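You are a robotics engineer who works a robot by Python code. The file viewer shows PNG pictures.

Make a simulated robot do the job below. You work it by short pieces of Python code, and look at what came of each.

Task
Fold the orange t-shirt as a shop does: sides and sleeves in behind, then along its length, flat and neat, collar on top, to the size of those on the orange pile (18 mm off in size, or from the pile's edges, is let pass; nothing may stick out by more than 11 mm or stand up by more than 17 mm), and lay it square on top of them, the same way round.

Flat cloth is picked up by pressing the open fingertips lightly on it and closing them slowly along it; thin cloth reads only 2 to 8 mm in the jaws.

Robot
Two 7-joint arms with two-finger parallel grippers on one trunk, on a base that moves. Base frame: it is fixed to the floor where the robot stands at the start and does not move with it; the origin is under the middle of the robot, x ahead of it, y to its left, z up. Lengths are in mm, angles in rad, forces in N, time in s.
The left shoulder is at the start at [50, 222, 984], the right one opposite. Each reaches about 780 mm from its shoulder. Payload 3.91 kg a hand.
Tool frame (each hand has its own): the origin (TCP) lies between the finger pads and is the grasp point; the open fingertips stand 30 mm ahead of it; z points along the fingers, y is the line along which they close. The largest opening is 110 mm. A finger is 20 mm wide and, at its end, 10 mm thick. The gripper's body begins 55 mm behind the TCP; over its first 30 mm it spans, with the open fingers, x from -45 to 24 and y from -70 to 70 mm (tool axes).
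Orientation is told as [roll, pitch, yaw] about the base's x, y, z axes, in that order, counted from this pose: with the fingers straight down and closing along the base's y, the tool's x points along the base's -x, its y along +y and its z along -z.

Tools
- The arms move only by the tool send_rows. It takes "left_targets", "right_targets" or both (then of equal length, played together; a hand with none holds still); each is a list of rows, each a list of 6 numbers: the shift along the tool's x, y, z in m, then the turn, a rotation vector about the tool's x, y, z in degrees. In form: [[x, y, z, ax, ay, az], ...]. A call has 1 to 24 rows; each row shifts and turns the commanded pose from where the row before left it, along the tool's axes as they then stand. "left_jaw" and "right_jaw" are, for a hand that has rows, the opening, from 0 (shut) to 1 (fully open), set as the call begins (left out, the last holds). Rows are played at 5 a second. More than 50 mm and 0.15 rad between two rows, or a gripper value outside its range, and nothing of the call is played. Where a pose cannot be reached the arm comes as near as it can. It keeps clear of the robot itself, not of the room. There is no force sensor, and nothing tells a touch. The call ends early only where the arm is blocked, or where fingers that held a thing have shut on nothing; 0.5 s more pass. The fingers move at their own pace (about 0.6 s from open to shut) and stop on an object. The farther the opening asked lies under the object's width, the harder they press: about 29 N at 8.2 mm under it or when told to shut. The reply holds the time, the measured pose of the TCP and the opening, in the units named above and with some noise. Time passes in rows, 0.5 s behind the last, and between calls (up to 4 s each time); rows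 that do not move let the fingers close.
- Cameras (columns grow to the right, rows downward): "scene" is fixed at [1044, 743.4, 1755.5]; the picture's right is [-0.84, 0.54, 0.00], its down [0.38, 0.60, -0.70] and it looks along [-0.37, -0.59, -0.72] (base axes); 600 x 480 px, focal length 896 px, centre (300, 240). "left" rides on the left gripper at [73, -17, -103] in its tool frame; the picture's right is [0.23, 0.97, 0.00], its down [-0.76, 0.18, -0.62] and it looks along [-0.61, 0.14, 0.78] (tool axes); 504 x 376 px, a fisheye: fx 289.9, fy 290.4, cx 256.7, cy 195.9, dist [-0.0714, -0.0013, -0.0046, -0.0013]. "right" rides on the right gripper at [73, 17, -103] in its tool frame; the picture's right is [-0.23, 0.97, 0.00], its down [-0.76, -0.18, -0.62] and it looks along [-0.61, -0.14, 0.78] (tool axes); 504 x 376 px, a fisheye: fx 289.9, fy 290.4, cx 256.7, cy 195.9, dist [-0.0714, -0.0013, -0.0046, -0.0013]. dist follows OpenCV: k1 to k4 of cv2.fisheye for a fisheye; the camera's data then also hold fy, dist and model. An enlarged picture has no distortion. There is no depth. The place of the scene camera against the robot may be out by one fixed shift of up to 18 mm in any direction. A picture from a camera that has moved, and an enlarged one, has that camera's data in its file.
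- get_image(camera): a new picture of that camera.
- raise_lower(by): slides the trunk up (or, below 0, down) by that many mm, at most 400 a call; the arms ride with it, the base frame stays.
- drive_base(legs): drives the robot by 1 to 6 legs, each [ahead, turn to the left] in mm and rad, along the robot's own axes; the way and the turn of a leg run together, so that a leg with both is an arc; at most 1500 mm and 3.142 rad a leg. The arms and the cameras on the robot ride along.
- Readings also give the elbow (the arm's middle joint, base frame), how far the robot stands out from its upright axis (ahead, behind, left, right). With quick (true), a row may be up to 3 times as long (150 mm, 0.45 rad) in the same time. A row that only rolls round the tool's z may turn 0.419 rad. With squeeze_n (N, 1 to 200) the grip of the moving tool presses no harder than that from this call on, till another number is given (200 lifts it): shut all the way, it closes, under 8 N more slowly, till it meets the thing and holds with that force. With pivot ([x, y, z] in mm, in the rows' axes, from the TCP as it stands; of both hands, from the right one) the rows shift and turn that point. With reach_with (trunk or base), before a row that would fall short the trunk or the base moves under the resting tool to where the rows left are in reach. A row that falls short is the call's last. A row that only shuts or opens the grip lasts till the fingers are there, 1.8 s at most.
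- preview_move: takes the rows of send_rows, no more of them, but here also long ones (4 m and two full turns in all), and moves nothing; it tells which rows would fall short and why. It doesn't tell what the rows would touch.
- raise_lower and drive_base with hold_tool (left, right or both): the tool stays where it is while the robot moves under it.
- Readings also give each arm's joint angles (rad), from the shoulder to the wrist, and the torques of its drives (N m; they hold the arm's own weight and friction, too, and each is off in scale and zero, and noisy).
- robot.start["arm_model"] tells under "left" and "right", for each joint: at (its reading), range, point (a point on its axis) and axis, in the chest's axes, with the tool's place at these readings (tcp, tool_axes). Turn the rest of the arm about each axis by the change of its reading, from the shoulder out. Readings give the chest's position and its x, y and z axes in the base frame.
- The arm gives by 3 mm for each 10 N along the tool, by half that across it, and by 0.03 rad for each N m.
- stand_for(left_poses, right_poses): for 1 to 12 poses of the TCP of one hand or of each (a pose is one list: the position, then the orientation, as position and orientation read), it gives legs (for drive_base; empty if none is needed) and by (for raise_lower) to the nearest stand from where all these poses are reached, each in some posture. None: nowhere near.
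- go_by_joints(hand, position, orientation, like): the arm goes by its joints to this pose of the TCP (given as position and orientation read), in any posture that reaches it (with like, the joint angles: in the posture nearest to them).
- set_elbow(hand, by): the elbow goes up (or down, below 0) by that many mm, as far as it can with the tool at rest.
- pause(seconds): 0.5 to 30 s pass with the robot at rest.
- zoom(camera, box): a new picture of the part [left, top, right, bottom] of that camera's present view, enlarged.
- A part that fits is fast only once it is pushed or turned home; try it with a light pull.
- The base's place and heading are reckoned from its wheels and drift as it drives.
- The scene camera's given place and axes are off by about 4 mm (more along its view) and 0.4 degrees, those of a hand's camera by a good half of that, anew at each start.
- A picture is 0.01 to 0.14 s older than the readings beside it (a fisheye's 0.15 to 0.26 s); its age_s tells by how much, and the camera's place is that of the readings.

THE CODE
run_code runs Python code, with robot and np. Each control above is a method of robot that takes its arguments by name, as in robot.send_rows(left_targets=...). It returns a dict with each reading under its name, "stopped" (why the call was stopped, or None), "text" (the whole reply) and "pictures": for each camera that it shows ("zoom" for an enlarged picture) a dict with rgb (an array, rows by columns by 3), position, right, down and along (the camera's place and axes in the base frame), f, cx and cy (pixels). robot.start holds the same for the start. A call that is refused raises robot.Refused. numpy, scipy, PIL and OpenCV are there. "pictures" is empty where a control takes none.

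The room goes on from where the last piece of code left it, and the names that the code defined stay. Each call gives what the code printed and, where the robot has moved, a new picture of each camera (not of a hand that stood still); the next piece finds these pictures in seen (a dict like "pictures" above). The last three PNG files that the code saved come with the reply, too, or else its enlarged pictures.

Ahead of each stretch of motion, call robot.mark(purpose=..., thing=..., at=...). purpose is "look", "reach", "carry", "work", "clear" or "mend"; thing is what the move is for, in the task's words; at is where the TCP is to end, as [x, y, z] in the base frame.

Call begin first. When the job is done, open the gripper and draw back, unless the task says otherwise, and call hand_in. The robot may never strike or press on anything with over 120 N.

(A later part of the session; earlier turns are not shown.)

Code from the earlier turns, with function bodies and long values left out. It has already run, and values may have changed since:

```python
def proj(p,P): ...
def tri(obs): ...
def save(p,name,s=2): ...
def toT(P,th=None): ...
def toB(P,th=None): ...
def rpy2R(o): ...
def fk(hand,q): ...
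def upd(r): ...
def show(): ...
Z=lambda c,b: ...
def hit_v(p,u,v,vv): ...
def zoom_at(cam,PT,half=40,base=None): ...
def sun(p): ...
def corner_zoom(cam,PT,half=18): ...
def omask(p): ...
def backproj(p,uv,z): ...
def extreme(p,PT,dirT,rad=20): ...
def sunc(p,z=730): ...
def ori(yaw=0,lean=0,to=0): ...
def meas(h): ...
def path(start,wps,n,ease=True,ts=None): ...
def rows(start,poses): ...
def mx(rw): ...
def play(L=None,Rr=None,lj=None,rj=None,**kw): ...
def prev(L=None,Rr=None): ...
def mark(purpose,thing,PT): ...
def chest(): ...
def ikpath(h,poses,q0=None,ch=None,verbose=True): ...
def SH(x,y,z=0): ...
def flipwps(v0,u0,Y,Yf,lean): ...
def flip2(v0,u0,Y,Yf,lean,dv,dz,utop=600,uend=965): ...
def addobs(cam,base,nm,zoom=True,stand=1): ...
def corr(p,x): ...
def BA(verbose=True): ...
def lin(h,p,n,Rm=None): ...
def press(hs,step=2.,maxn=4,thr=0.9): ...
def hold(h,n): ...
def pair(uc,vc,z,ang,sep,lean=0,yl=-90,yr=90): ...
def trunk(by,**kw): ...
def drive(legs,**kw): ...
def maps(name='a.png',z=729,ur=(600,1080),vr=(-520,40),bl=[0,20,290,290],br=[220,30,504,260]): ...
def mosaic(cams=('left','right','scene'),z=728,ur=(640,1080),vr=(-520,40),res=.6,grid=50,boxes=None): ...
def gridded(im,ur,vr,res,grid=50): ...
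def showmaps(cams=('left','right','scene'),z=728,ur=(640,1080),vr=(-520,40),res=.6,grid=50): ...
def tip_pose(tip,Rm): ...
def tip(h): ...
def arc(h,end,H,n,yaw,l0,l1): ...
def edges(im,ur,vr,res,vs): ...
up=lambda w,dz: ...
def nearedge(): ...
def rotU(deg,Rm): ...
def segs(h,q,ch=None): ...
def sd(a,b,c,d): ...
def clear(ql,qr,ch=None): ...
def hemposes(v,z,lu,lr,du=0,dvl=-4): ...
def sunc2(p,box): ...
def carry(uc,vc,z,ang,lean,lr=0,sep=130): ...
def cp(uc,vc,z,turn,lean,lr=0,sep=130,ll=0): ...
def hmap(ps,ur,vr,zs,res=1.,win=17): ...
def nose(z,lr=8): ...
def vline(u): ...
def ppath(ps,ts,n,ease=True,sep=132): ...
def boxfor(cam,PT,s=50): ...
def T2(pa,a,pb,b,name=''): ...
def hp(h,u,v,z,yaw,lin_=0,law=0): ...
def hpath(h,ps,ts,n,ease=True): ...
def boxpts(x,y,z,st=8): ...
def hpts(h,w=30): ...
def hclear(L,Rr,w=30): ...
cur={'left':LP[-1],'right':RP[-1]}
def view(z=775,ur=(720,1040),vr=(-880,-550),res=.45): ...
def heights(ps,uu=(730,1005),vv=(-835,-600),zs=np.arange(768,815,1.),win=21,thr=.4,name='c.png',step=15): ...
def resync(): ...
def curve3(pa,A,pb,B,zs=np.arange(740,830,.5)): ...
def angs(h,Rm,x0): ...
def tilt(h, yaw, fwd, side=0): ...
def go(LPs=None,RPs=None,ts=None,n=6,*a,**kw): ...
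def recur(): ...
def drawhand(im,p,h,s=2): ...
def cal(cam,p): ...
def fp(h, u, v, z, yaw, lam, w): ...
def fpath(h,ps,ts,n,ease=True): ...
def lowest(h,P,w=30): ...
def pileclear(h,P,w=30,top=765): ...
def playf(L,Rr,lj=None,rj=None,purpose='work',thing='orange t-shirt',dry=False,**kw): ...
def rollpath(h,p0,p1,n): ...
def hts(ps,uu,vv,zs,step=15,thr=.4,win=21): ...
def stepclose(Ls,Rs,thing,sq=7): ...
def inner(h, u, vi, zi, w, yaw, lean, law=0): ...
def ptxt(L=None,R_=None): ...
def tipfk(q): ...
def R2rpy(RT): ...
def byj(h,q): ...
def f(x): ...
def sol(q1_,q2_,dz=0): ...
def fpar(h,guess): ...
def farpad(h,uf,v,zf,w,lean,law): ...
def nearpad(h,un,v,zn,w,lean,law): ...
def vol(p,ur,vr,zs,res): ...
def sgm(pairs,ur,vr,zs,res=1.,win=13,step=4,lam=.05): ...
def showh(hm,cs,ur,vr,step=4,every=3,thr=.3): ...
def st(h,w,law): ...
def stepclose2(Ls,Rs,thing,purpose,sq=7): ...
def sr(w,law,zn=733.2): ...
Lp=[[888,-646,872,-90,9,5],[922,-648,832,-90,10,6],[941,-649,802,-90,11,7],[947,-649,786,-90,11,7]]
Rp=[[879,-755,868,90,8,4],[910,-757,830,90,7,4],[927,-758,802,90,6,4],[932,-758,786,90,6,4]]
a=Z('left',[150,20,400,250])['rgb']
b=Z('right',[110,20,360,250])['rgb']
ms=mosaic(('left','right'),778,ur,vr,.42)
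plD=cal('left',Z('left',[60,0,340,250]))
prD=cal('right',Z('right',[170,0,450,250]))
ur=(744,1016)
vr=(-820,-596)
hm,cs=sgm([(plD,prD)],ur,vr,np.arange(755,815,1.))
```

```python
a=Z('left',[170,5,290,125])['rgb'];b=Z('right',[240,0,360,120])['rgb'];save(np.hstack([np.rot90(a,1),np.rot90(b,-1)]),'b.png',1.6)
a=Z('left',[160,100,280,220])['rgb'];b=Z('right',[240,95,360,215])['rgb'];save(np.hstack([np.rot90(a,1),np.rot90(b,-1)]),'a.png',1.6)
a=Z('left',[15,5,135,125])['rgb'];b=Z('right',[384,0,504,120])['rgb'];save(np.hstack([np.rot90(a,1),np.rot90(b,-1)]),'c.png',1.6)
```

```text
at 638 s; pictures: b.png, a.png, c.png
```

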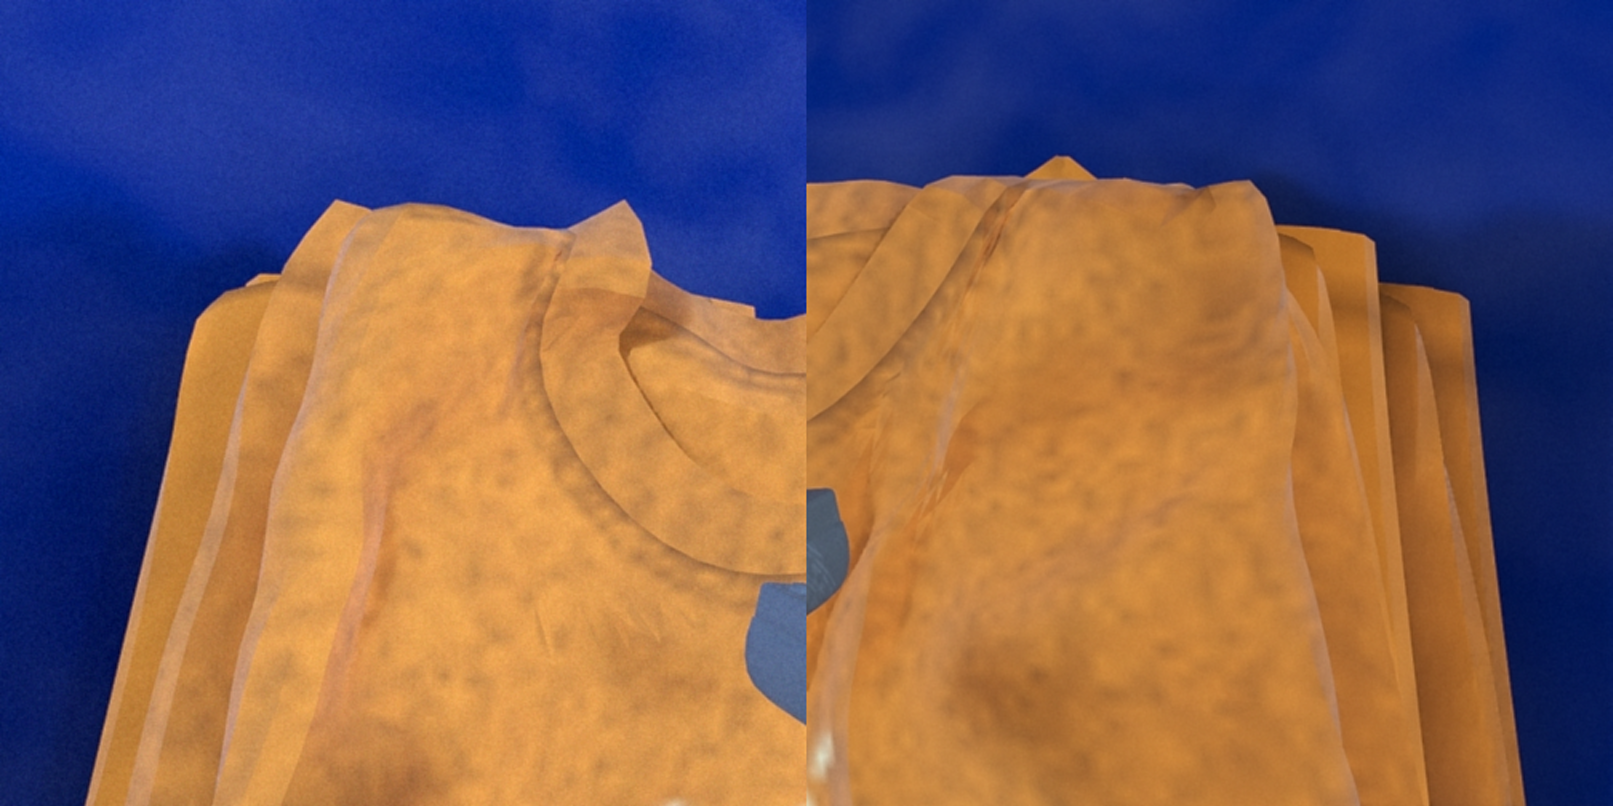

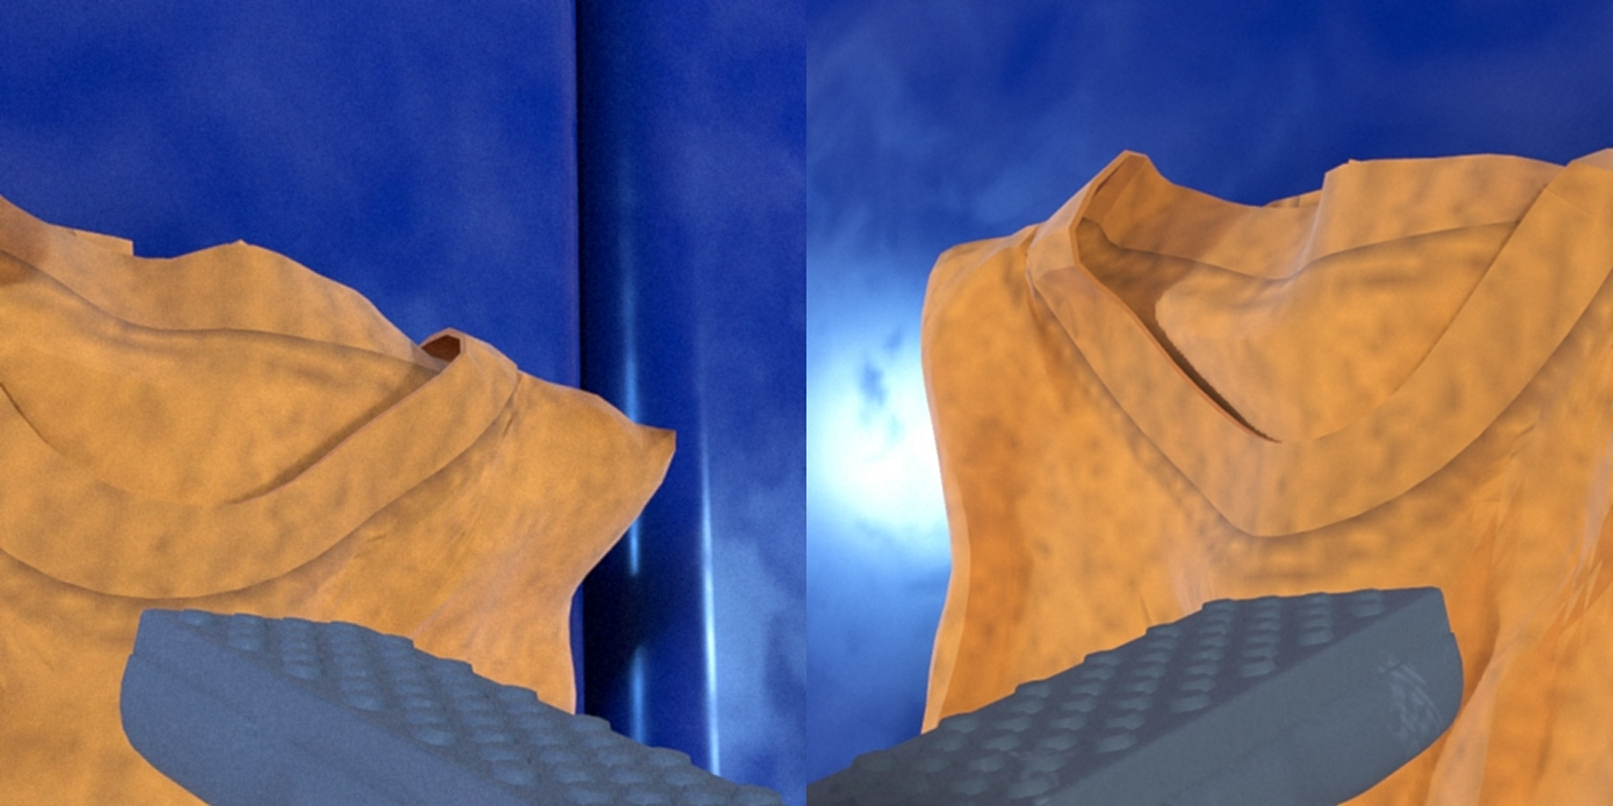

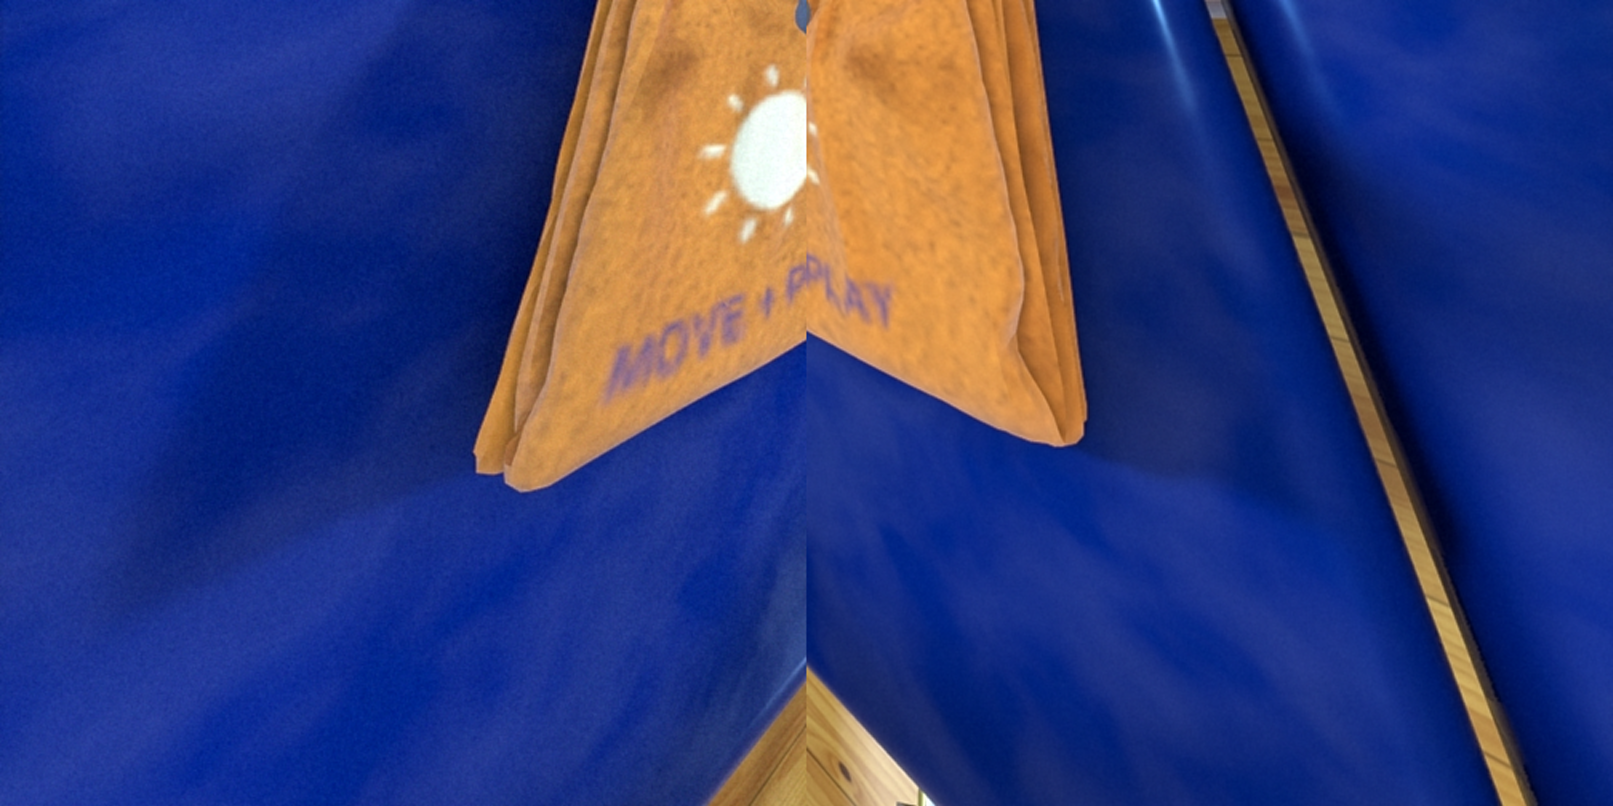

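```python
PL=farpad('left',798,-648,773.5,44,8,4);PR=farpad('right',795,-760,773,44,6,4)
r=go([[850,-646,865,-90,8,9],[779,-648,815,-90,8,4],PL],[[848,-767,865,90,5,8],[776,-760,815,90,6,4],PR],ts=[0,1.3,2.6,3.8],n=12,lj=44,rj=44,purpose='reach',thing='fold of the orange t-shirt on the pile')
a=Z('left',[150,20,400,250])['rgb'];b=Z('right',[110,20,360,250])['rgb'];save(np.hstack([np.rot90(a,1),np.rot90(b,-1)]),'b.png',1.5)
ur=(720,900);vr=(-850,-570)
ms=mosaic(('left','right'),765,ur,vr,.42);save(np.hstack([gridded(m,ur,vr,.42,25) for m in ms]),'c.png',1)
```

```text
left max step (np.float64(33.0), np.float64(0.037)) right max step (np.float64(33.7), np.float64(0.031)) hand clearance 44
every row is in reach
left T [ 774.4 -644.   802.8] err [ 0.4 -0.1  1.2] ang 0.16 w 45.5 tq [11.07, 0.99, 5.75, -0.76, 0.06, 0.11, 0.08]
right T [ 769.7 -763.1  802.3] err [-1.3  0.   1.1] ang 0.22 w 44.2 tq [7.02, 0.06, 6.84, -0.57, -0.03, 0.08, -0.01]
at 641 s; pictures: scene, right, left, b.png, c.png
```

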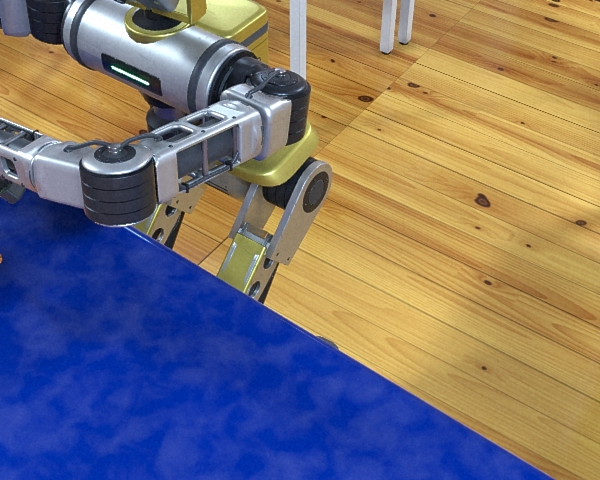

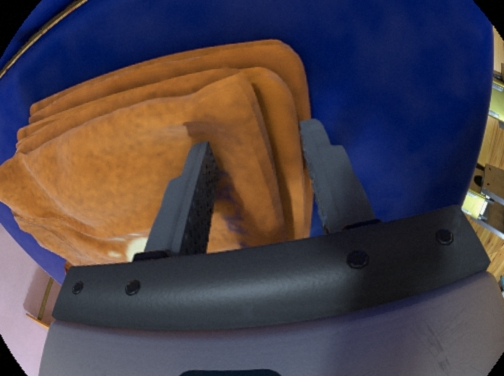

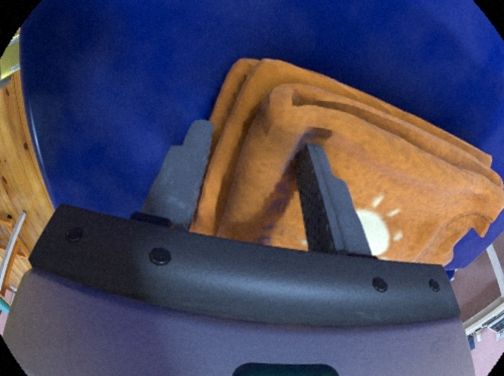

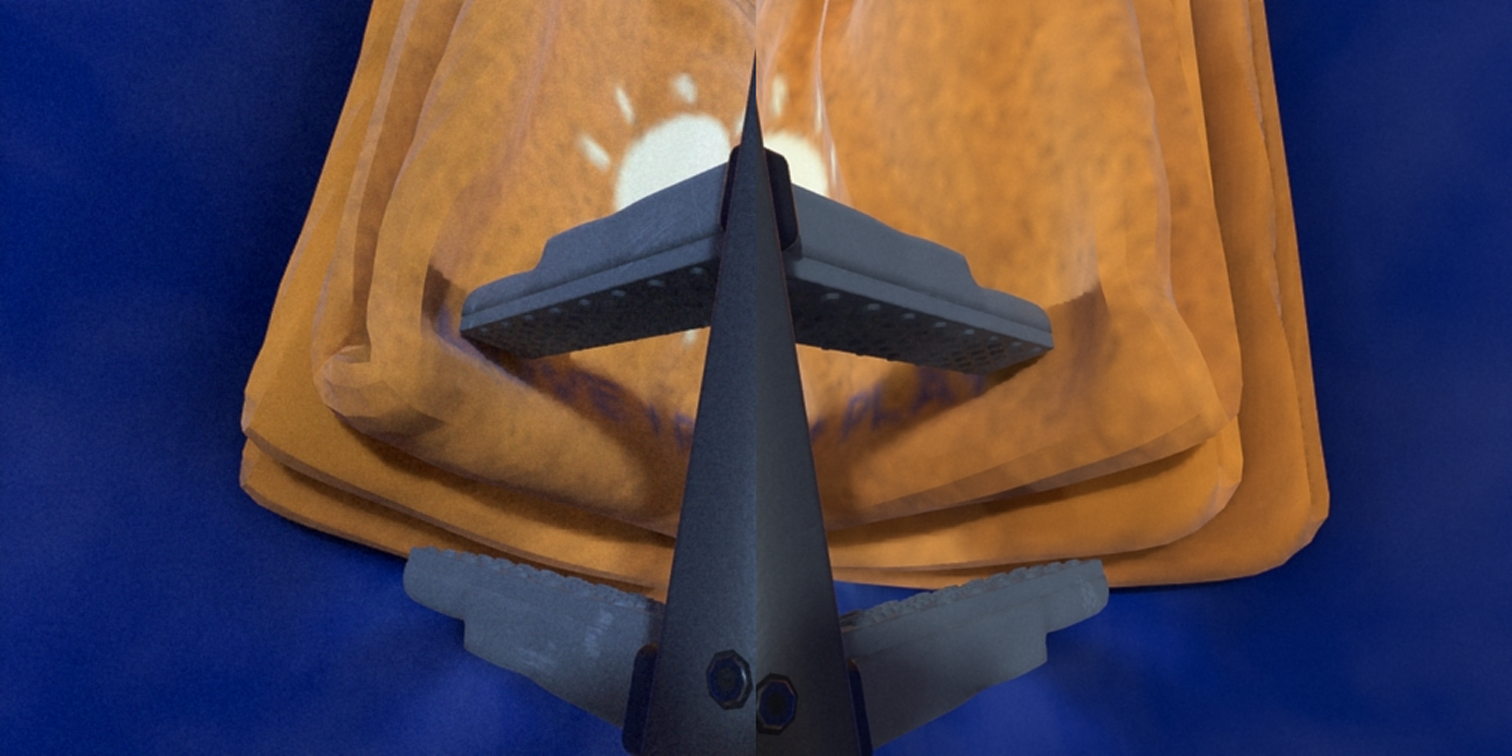

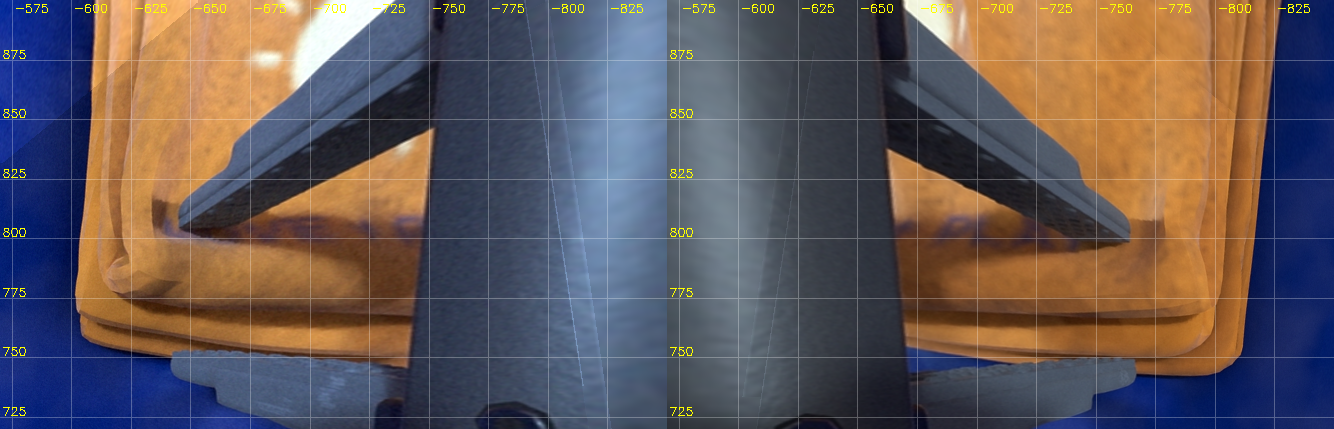

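```python
seq=[(28,31),(14,17),(0,9)]
Ls=[(j,farpad('left',798,-648,773,w,8,6)) for j,w in seq];Rs=[(j,farpad('right',795,-760,772.6,w,6,6)) for j,w in seq]
r=stepclose2(Ls,Rs,'fold of the orange t-shirt on the pile','reach',sq=7)
a=Z('left',[170,40,370,220])['rgb'];b=Z('right',[140,40,340,220])['rgb'];save(np.hstack([np.rot90(a,1),np.rot90(b,-1)]),'b.png',1.4)
```

```text
left T [ 779.9 -644.1  802.2] err [ 0.4 -0.3  1.3] ang 0.13 w 36.6 tq [11.4, 1.16, 6.04, -0.83, 0.07, -0.02, -0.05]
right T [ 775.6 -763.   801.5] err [-0.8  0.2  0.8] ang 0.1 w 32.3 tq [6.79, -0.45, 6.98, -0.55, 0.19, -0.05, -0.04]
left T [ 786.6 -644.1  802.7] err [ 0.1 -0.3  1. ] ang 0.25 w 22.4 tq [11.91, 0.83, 5.47, -1.02, -0.06, 0.04, -0.01]
right T [ 782.  -763.6  802.6] err [-1.4 -0.5  1.2] ang 0.08 w 18.2 tq [6.99, -0.63, 7.13, -0.55, -0.25, 0.05, 0.01]
left T [ 790.  -643.5  803.8] err [-0.4  0.4  1.7] ang 0.26 w 8.6 tq [11.91, 0.81, 5.26, -1.0, 0.01, 0.18, -0.02]
right T [ 785.3 -763.2  803.5] err [-2.1 -0.1  1.7] ang 0.19 w 10.6 tq [7.2, -0.52, 6.87, -1.13, -0.46, 0.18, -0.05]
at 644 s; pictures: scene, right, left, b.png
```

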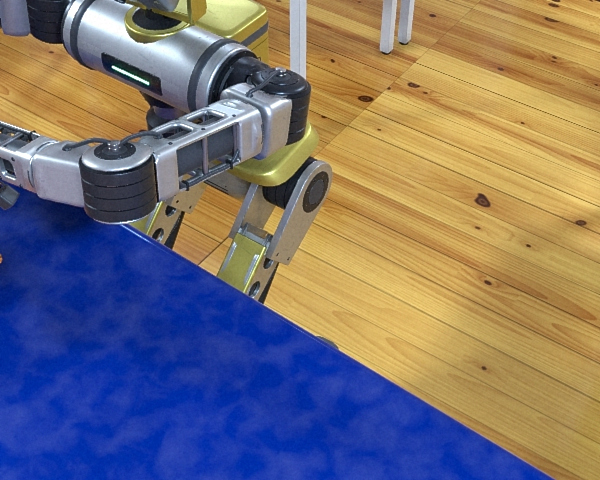

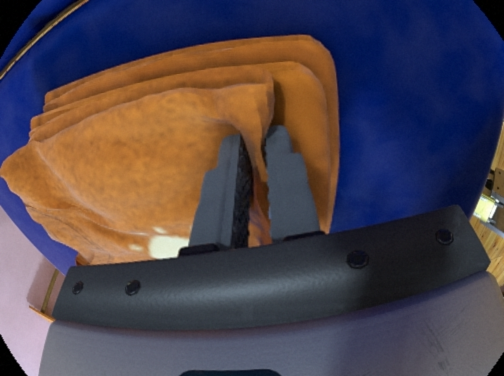

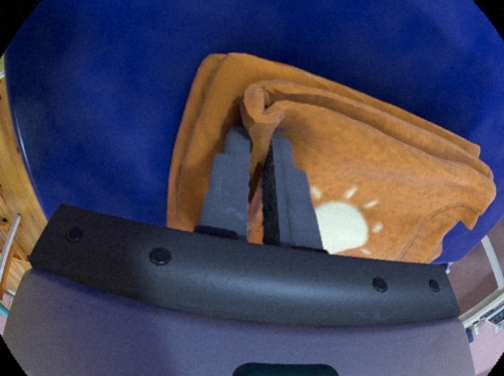

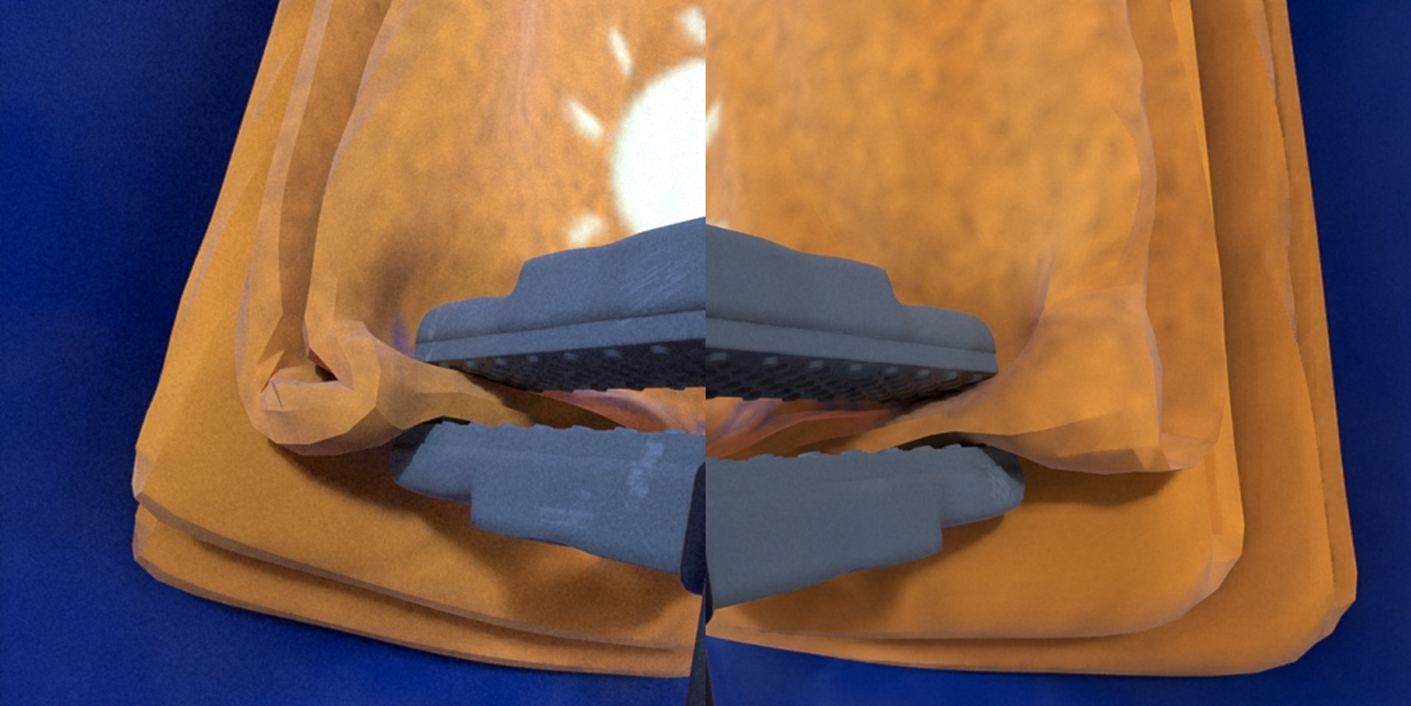

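```python
cl,cr=list(cur['left']),list(cur['right'])
def off(p,du=0,dv=0,dz=0): return [p[0]+du,p[1]+dv,p[2]+dz]+list(p[3:])
r=go([off(cl,-1,0,6),off(cl,-15,0,7),off(cl,-16,0,4)],[off(cr,-1,0,6),off(cr,-21,0,7),off(cr,-22,0,4)],ts=[0,1,3,4],n=8,purpose='carry',thing='orange t-shirt on the pile')
ur=(720,1030);vr=(-850,-570)
ms=mosaic(('left','right'),772,ur,vr,.42);save(np.hstack([gridded(m,ur,vr,.42,25) for m in ms]),'a.png',1)
cl,cr=list(cur['left']),list(cur['right'])
r=go([off(cl,-13,0,2),off(cl,-14,0,30),[815,-645,895,-90,6,8]],[off(cr,-13,0,2),off(cr,-14,0,30),[815,-770,895,90,4,8]],ts=[0,1.2,2.4,4],n=10,lj=40,rj=40,squeeze_n=12,purpose='clear',thing='orange t-shirt on the pile')
ms=mosaic(('left','right'),776,ur,vr,.42);save(np.hstack([gridded(m,ur,vr,.42,25) for m in ms]),'c.png',1)
plE=cal('left',Z('left',[170,0,450,250]));prE=cal('right',Z('right',[60,0,340,250]))
ur=(744,1016);vr=(-820,-596)
hm,cs=sgm([(plE,prE)],ur,vr,np.arange(755,815,1.));showh(hm,cs,ur,vr,thr=.2)
```

```text
left max step (np.float64(5.6), np.float64(0.0)) right max step (np.float64(8.2), np.float64(0.0)) hand clearance 43
every row is in reach
left T [ 774.5 -643.8  807.1] err [0.1 0.  1. ] ang 0.24 w 8.2 tq [11.7, 1.84, 5.92, -0.45, -0.07, 0.15, 0.03]
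right T [ 764.5 -763.2  807.2] err [-0.9 -0.1  1.4] ang 0.28 w 7.9 tq [6.36, -1.34, 6.38, -0.89, 0.1, -0.11, -0.08]
left max step (np.float64(28.8), np.float64(0.015)) right max step (np.float64(30.5), np.float64(0.015)) hand clearance 43
every row is in reach
left T [ 810.1 -641.7  925.6] err [-0.8  0.2  1.1] ang 0.32 w 40.3 tq [12.75, 2.13, 5.66, -1.47, -0.16, 0.21, 0.07]
right T [ 809.4 -772.2  925.4] err [-1.4 -0.1  0.8] ang 0.33 w 39.9 tq [9.06, -2.04, 7.93, -1.45, -0.1, 0.21, -0.04]
    -600 -612 -624 -636 -648 -660 -672 -684 -696 -708 -720 -732 -744 -756 -768 -780 -792 -804 -816
1012    .    .    .    .    .    .    .    .    .    .    .    .    .    .    .    .    .    .    .
1000    .    .    .    .  766  758  759    .    .    .  757    .    .    .    .    .    .    .    .
988    .    .    .  755  771  777  776    .    .  760    .  769  770    .    .    .    .    .    .
976    .    .    .    .  777  772  767  780  783  762  784  778  779    .    .    .    .    .    .
964    .    .    .    .    .  790  786  784  785  790  792  793  787  775  765    .    .    .    .
952    .    .    .    .    .    .  784  784  786  789  791  792  794  773    .    .    .    .    .
940    .    .    .    .    .    .    .  783  786  788  790  792  792    .    .    .    .    .    .
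928    .    .    .    .    .    .    .  782  783  790  791  792    .    .    .    .    .    .    .
916    .    .    .    .    .    .    .    .    .  791  770    .    .    .    .    .    .    .  767
904    .  772  769  760    .    .    .    .    .  762  766    .    .    .    .    .    .  760  761
892    .  767  773  791  776  781  755    .  759  765  766  765  761  778  760  755  772  783  763
880    .    .  772  791  783  780  781  784  775  778  793  796  795  797  799  798  780  783    .
868    .  773  780  792  782  780  780  785  794  795  794  796  797  799  800  799  770  765  760
856    .  775  764  791  782  780  780  783  788  792  792  797  799  799  800  798  759  779  768
844    .  772  778  791  783  780  781  781  785  794  793  797  798  798  798  797  782  779  769
832    .  770  779  787  782  780  781  782  793  794  794  797  797  794  796  794  788  780  770
820    .  777  760  788  782  780  782  787  794  795  793  795  794  794  792  788  786  781  772
808    .    .  776  793  781  780  783  789  791  790  793  794  793  790  790  787  786  781    .
796    .    .    .    .    .    .    .    .    .    .    .    .    .    .    .    .    .    .    .
784    .    .    .    .    .    .    .    .    .    .  762    .    .    .    .    .    .    .    .
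772    .    .    .    .    .    .    .  764  780  766  758  763  758    .    .    .    .    .    .
760    .    .    .    .    .    .  755    .  758  755  757  765  756  767  759    .    .    .    .
748    .    .    .    .    .    .    .    .    .    .    .    .    .    .  761    .    .    .    .
at 649 s; pictures: scene, right, left, a.png, c.png
```

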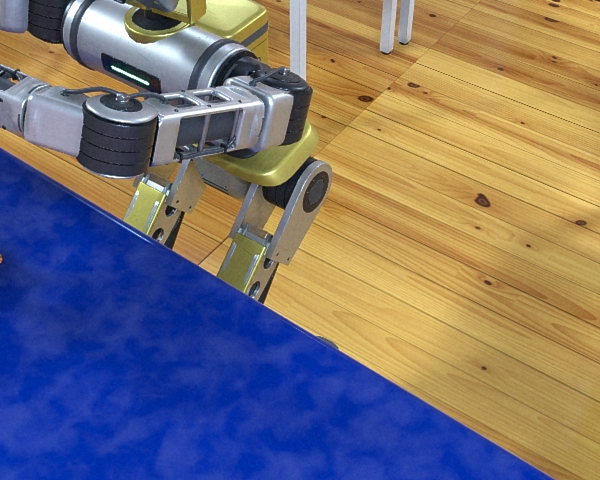

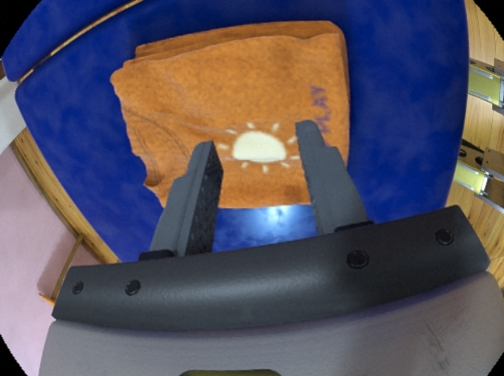

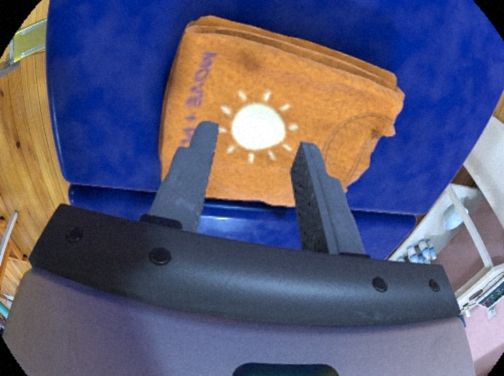

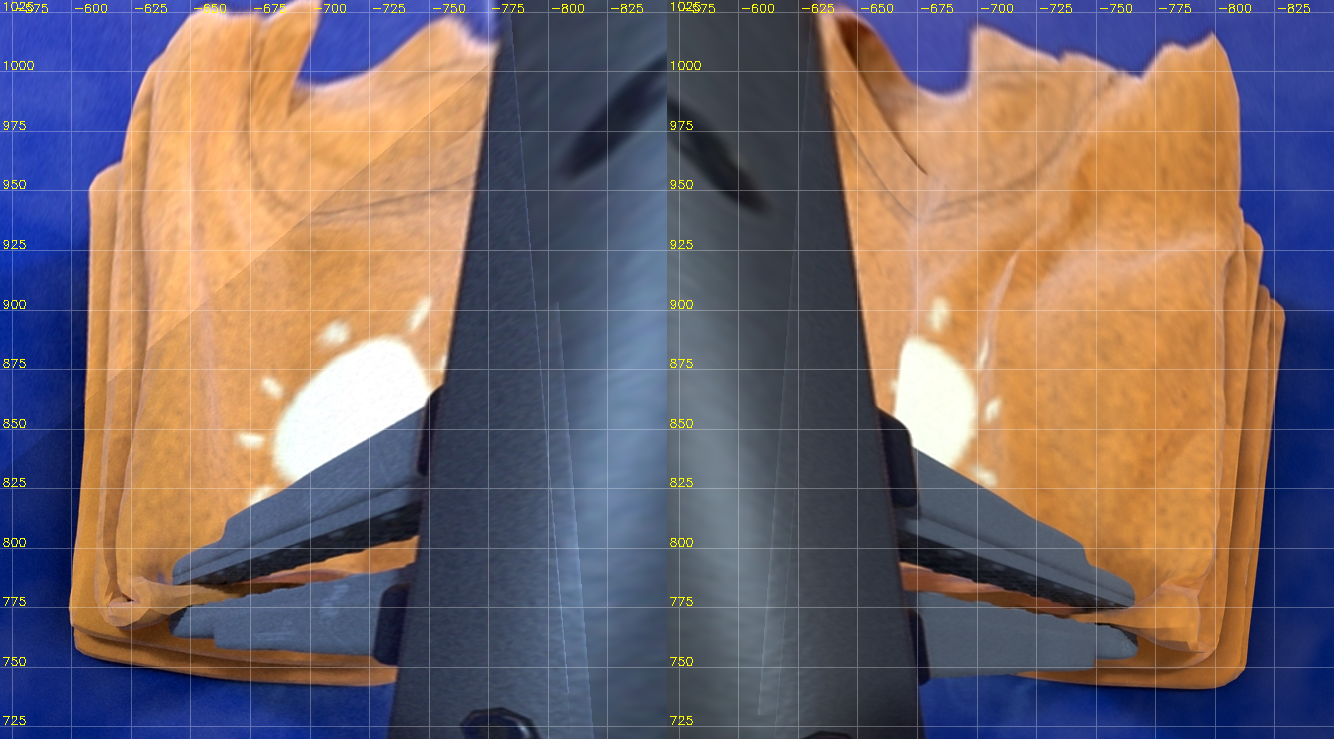

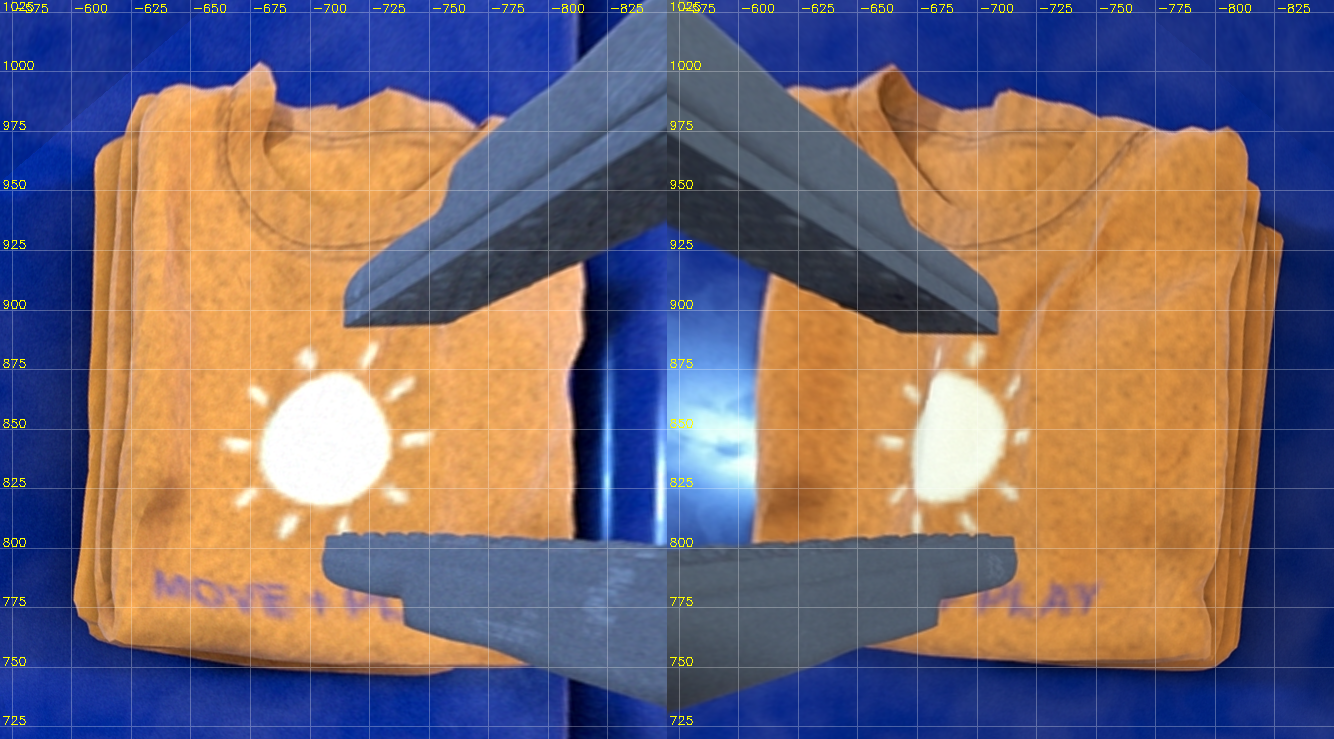

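```python
r=go(None,[[930,-810,870,97,20,12],[1040,-835,790,112,38,20]],n=12,purpose='look',thing='collar end of the orange t-shirt on the pile')
p=robot.get_image(camera='right')['pictures']['right'];print(np.round(toT(p['position'])))
uv=proj(p,toB(np.array([[975,-770,780.],[750,-800,780],[1000,-660,780]])));print(uv)
b=Z('right',[uv[0,0]-80,uv[0,1]-80,uv[0,0]+80,uv[0,1]+80] if 80<uv[0,1]<296 and 80<uv[0,0]<424 else [250,20,480,250]);save(b['rgb'][::-1,::-1],'b.png',2)
```

```text
right max step (np.float64(28.9), np.float64(0.093)) hand clearance 56
every row is in reach
right T [1029.7 -853.9  812.5] err [-2.3 -0.5  0.3] ang 0.22 w 39.9 tq [13.61, 1.27, 6.13, 1.12, 0.68, 0.38, 0.01]
[1029. -976.  850.]
[[324.91810523 208.53240533]
 [498.15173868 292.60763428]
 [271.29671254 216.87875971]]
at 651 s; pictures: scene, right, b.png
```

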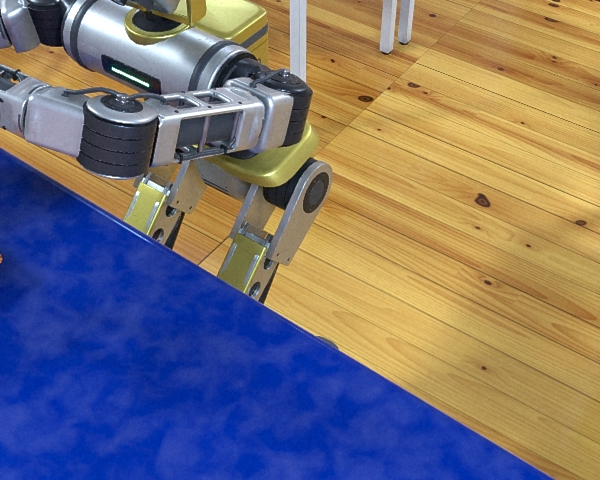

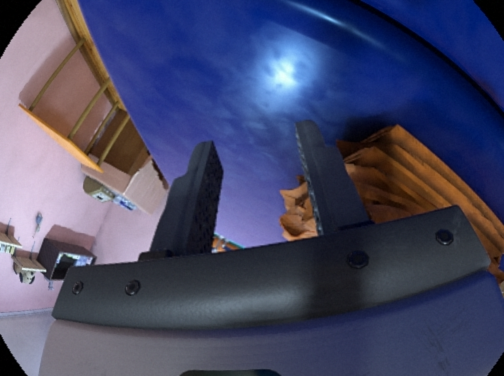

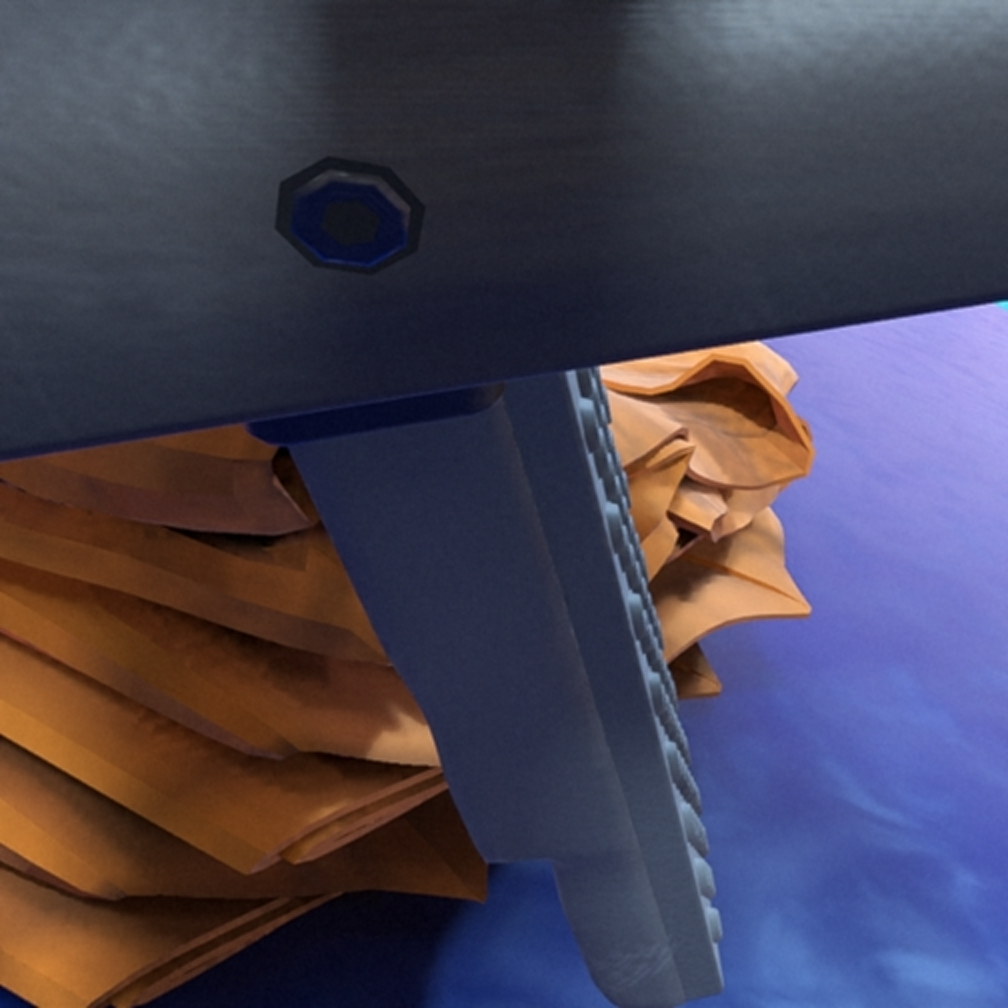

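```python
r=go(None,[[1042,-838,812,112,46,21]],n=4,rj=104,purpose='look',thing='collar end of the orange t-shirt on the pile')
p=robot.get_image(camera='right')['pictures']['right'];print(np.round(toT(p['position'])))
uv=proj(p,toB(np.array([[975,-770,780.]])));print(uv)
b=Z('right',[uv[0,0]-65,uv[0,1]-65,uv[0,0]+65,uv[0,1]+65]);save(b['rgb'][::-1,::-1],'b.png',2.2)
```

```text
right max step (np.float64(6.4), np.float64(0.044)) hand clearance 233
every row is in reach
right T [1032.9 -860.1  831.9] err [-1.6 -0.6  0.4] ang 0.2 w 104.0 tq [13.97, 0.55, 4.64, 1.06, 0.89, 0.03, -0.02]
[1037. -986.  853.]
[[337.61397731 175.69344296]]
at 653 s; pictures: scene, right, b.png
```

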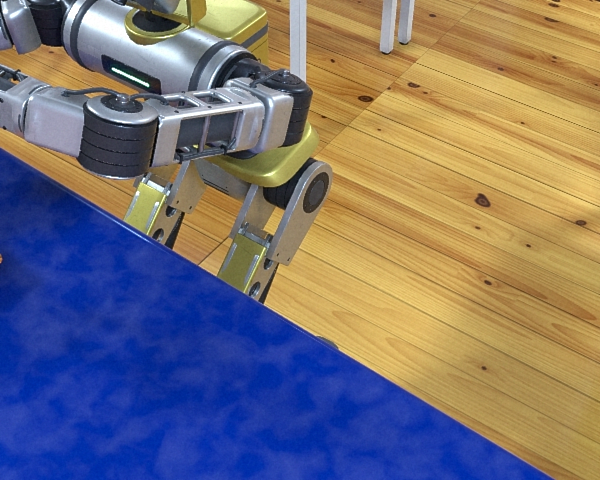

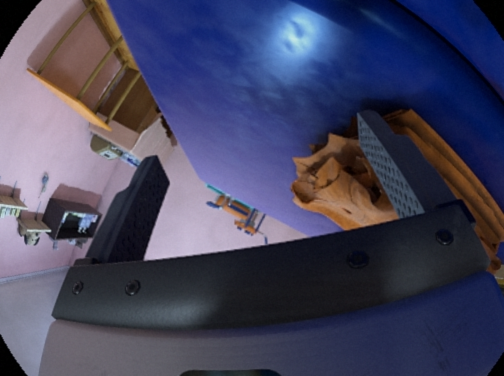

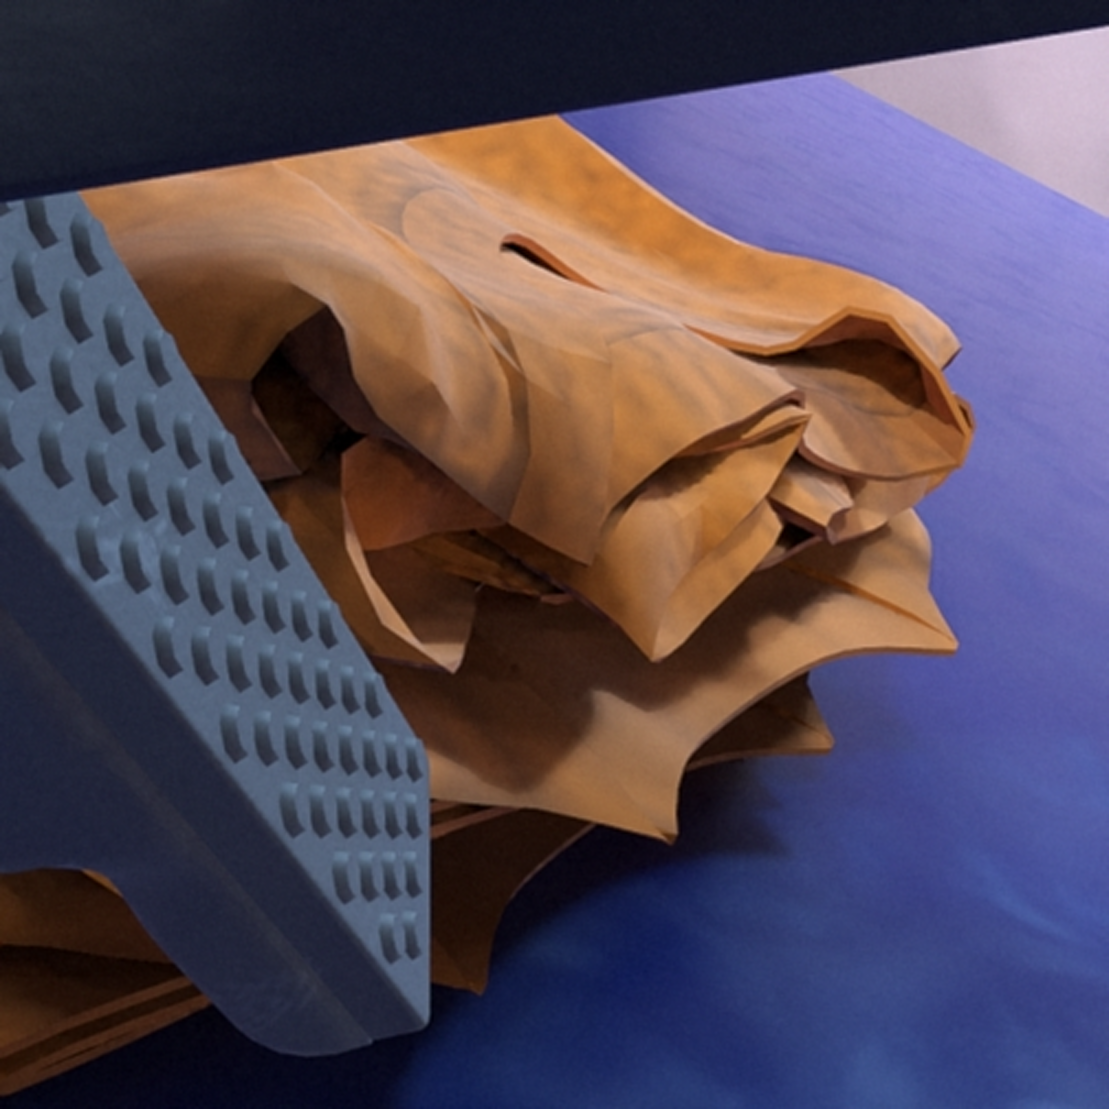

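```python
r=go(None,[[1005,-812,835,102,25,14],[953,-772,818,90,3,3]],n=10,rj=14,purpose='work',thing='right shoulder of the orange t-shirt on the pile')
r=go(None,[[953,-772,790,90,2,2],[958,-773,772,90,2,2],[961,-773,768.5,90,2,2]],ts=[0,1.5,3,4],n=7,purpose='work',thing='right shoulder of the orange t-shirt on the pile')
a=Z('left',[260,70,420,230])['rgb'];b=Z('right',[160,20,380,240])['rgb'];save(np.hstack([np.rot90(a,1),np.rot90(b,-1)]),'b.png',1.5)
```

```text
right max step (np.float64(16.8), np.float64(0.128)) hand clearance 55
every row is in reach
right T [ 949.6 -774.7  848.6] err [-1.8 -1.2  0.7] ang 0.53 w 56.1 tq [12.88, -0.88, 8.16, -1.33, 0.03, -0.1, -0.07]
right max step (np.float64(11.4), np.float64(0.011)) hand clearance 54
every row is in reach
right T [ 958.1 -774.6  801.9] err [-1.8 -0.5  3.4] ang 0.2 w 14.5 tq [10.85, -1.39, 6.64, -1.22, -0.21, 0.35, -0.08]
at 658 s; pictures: scene, right, b.png
```

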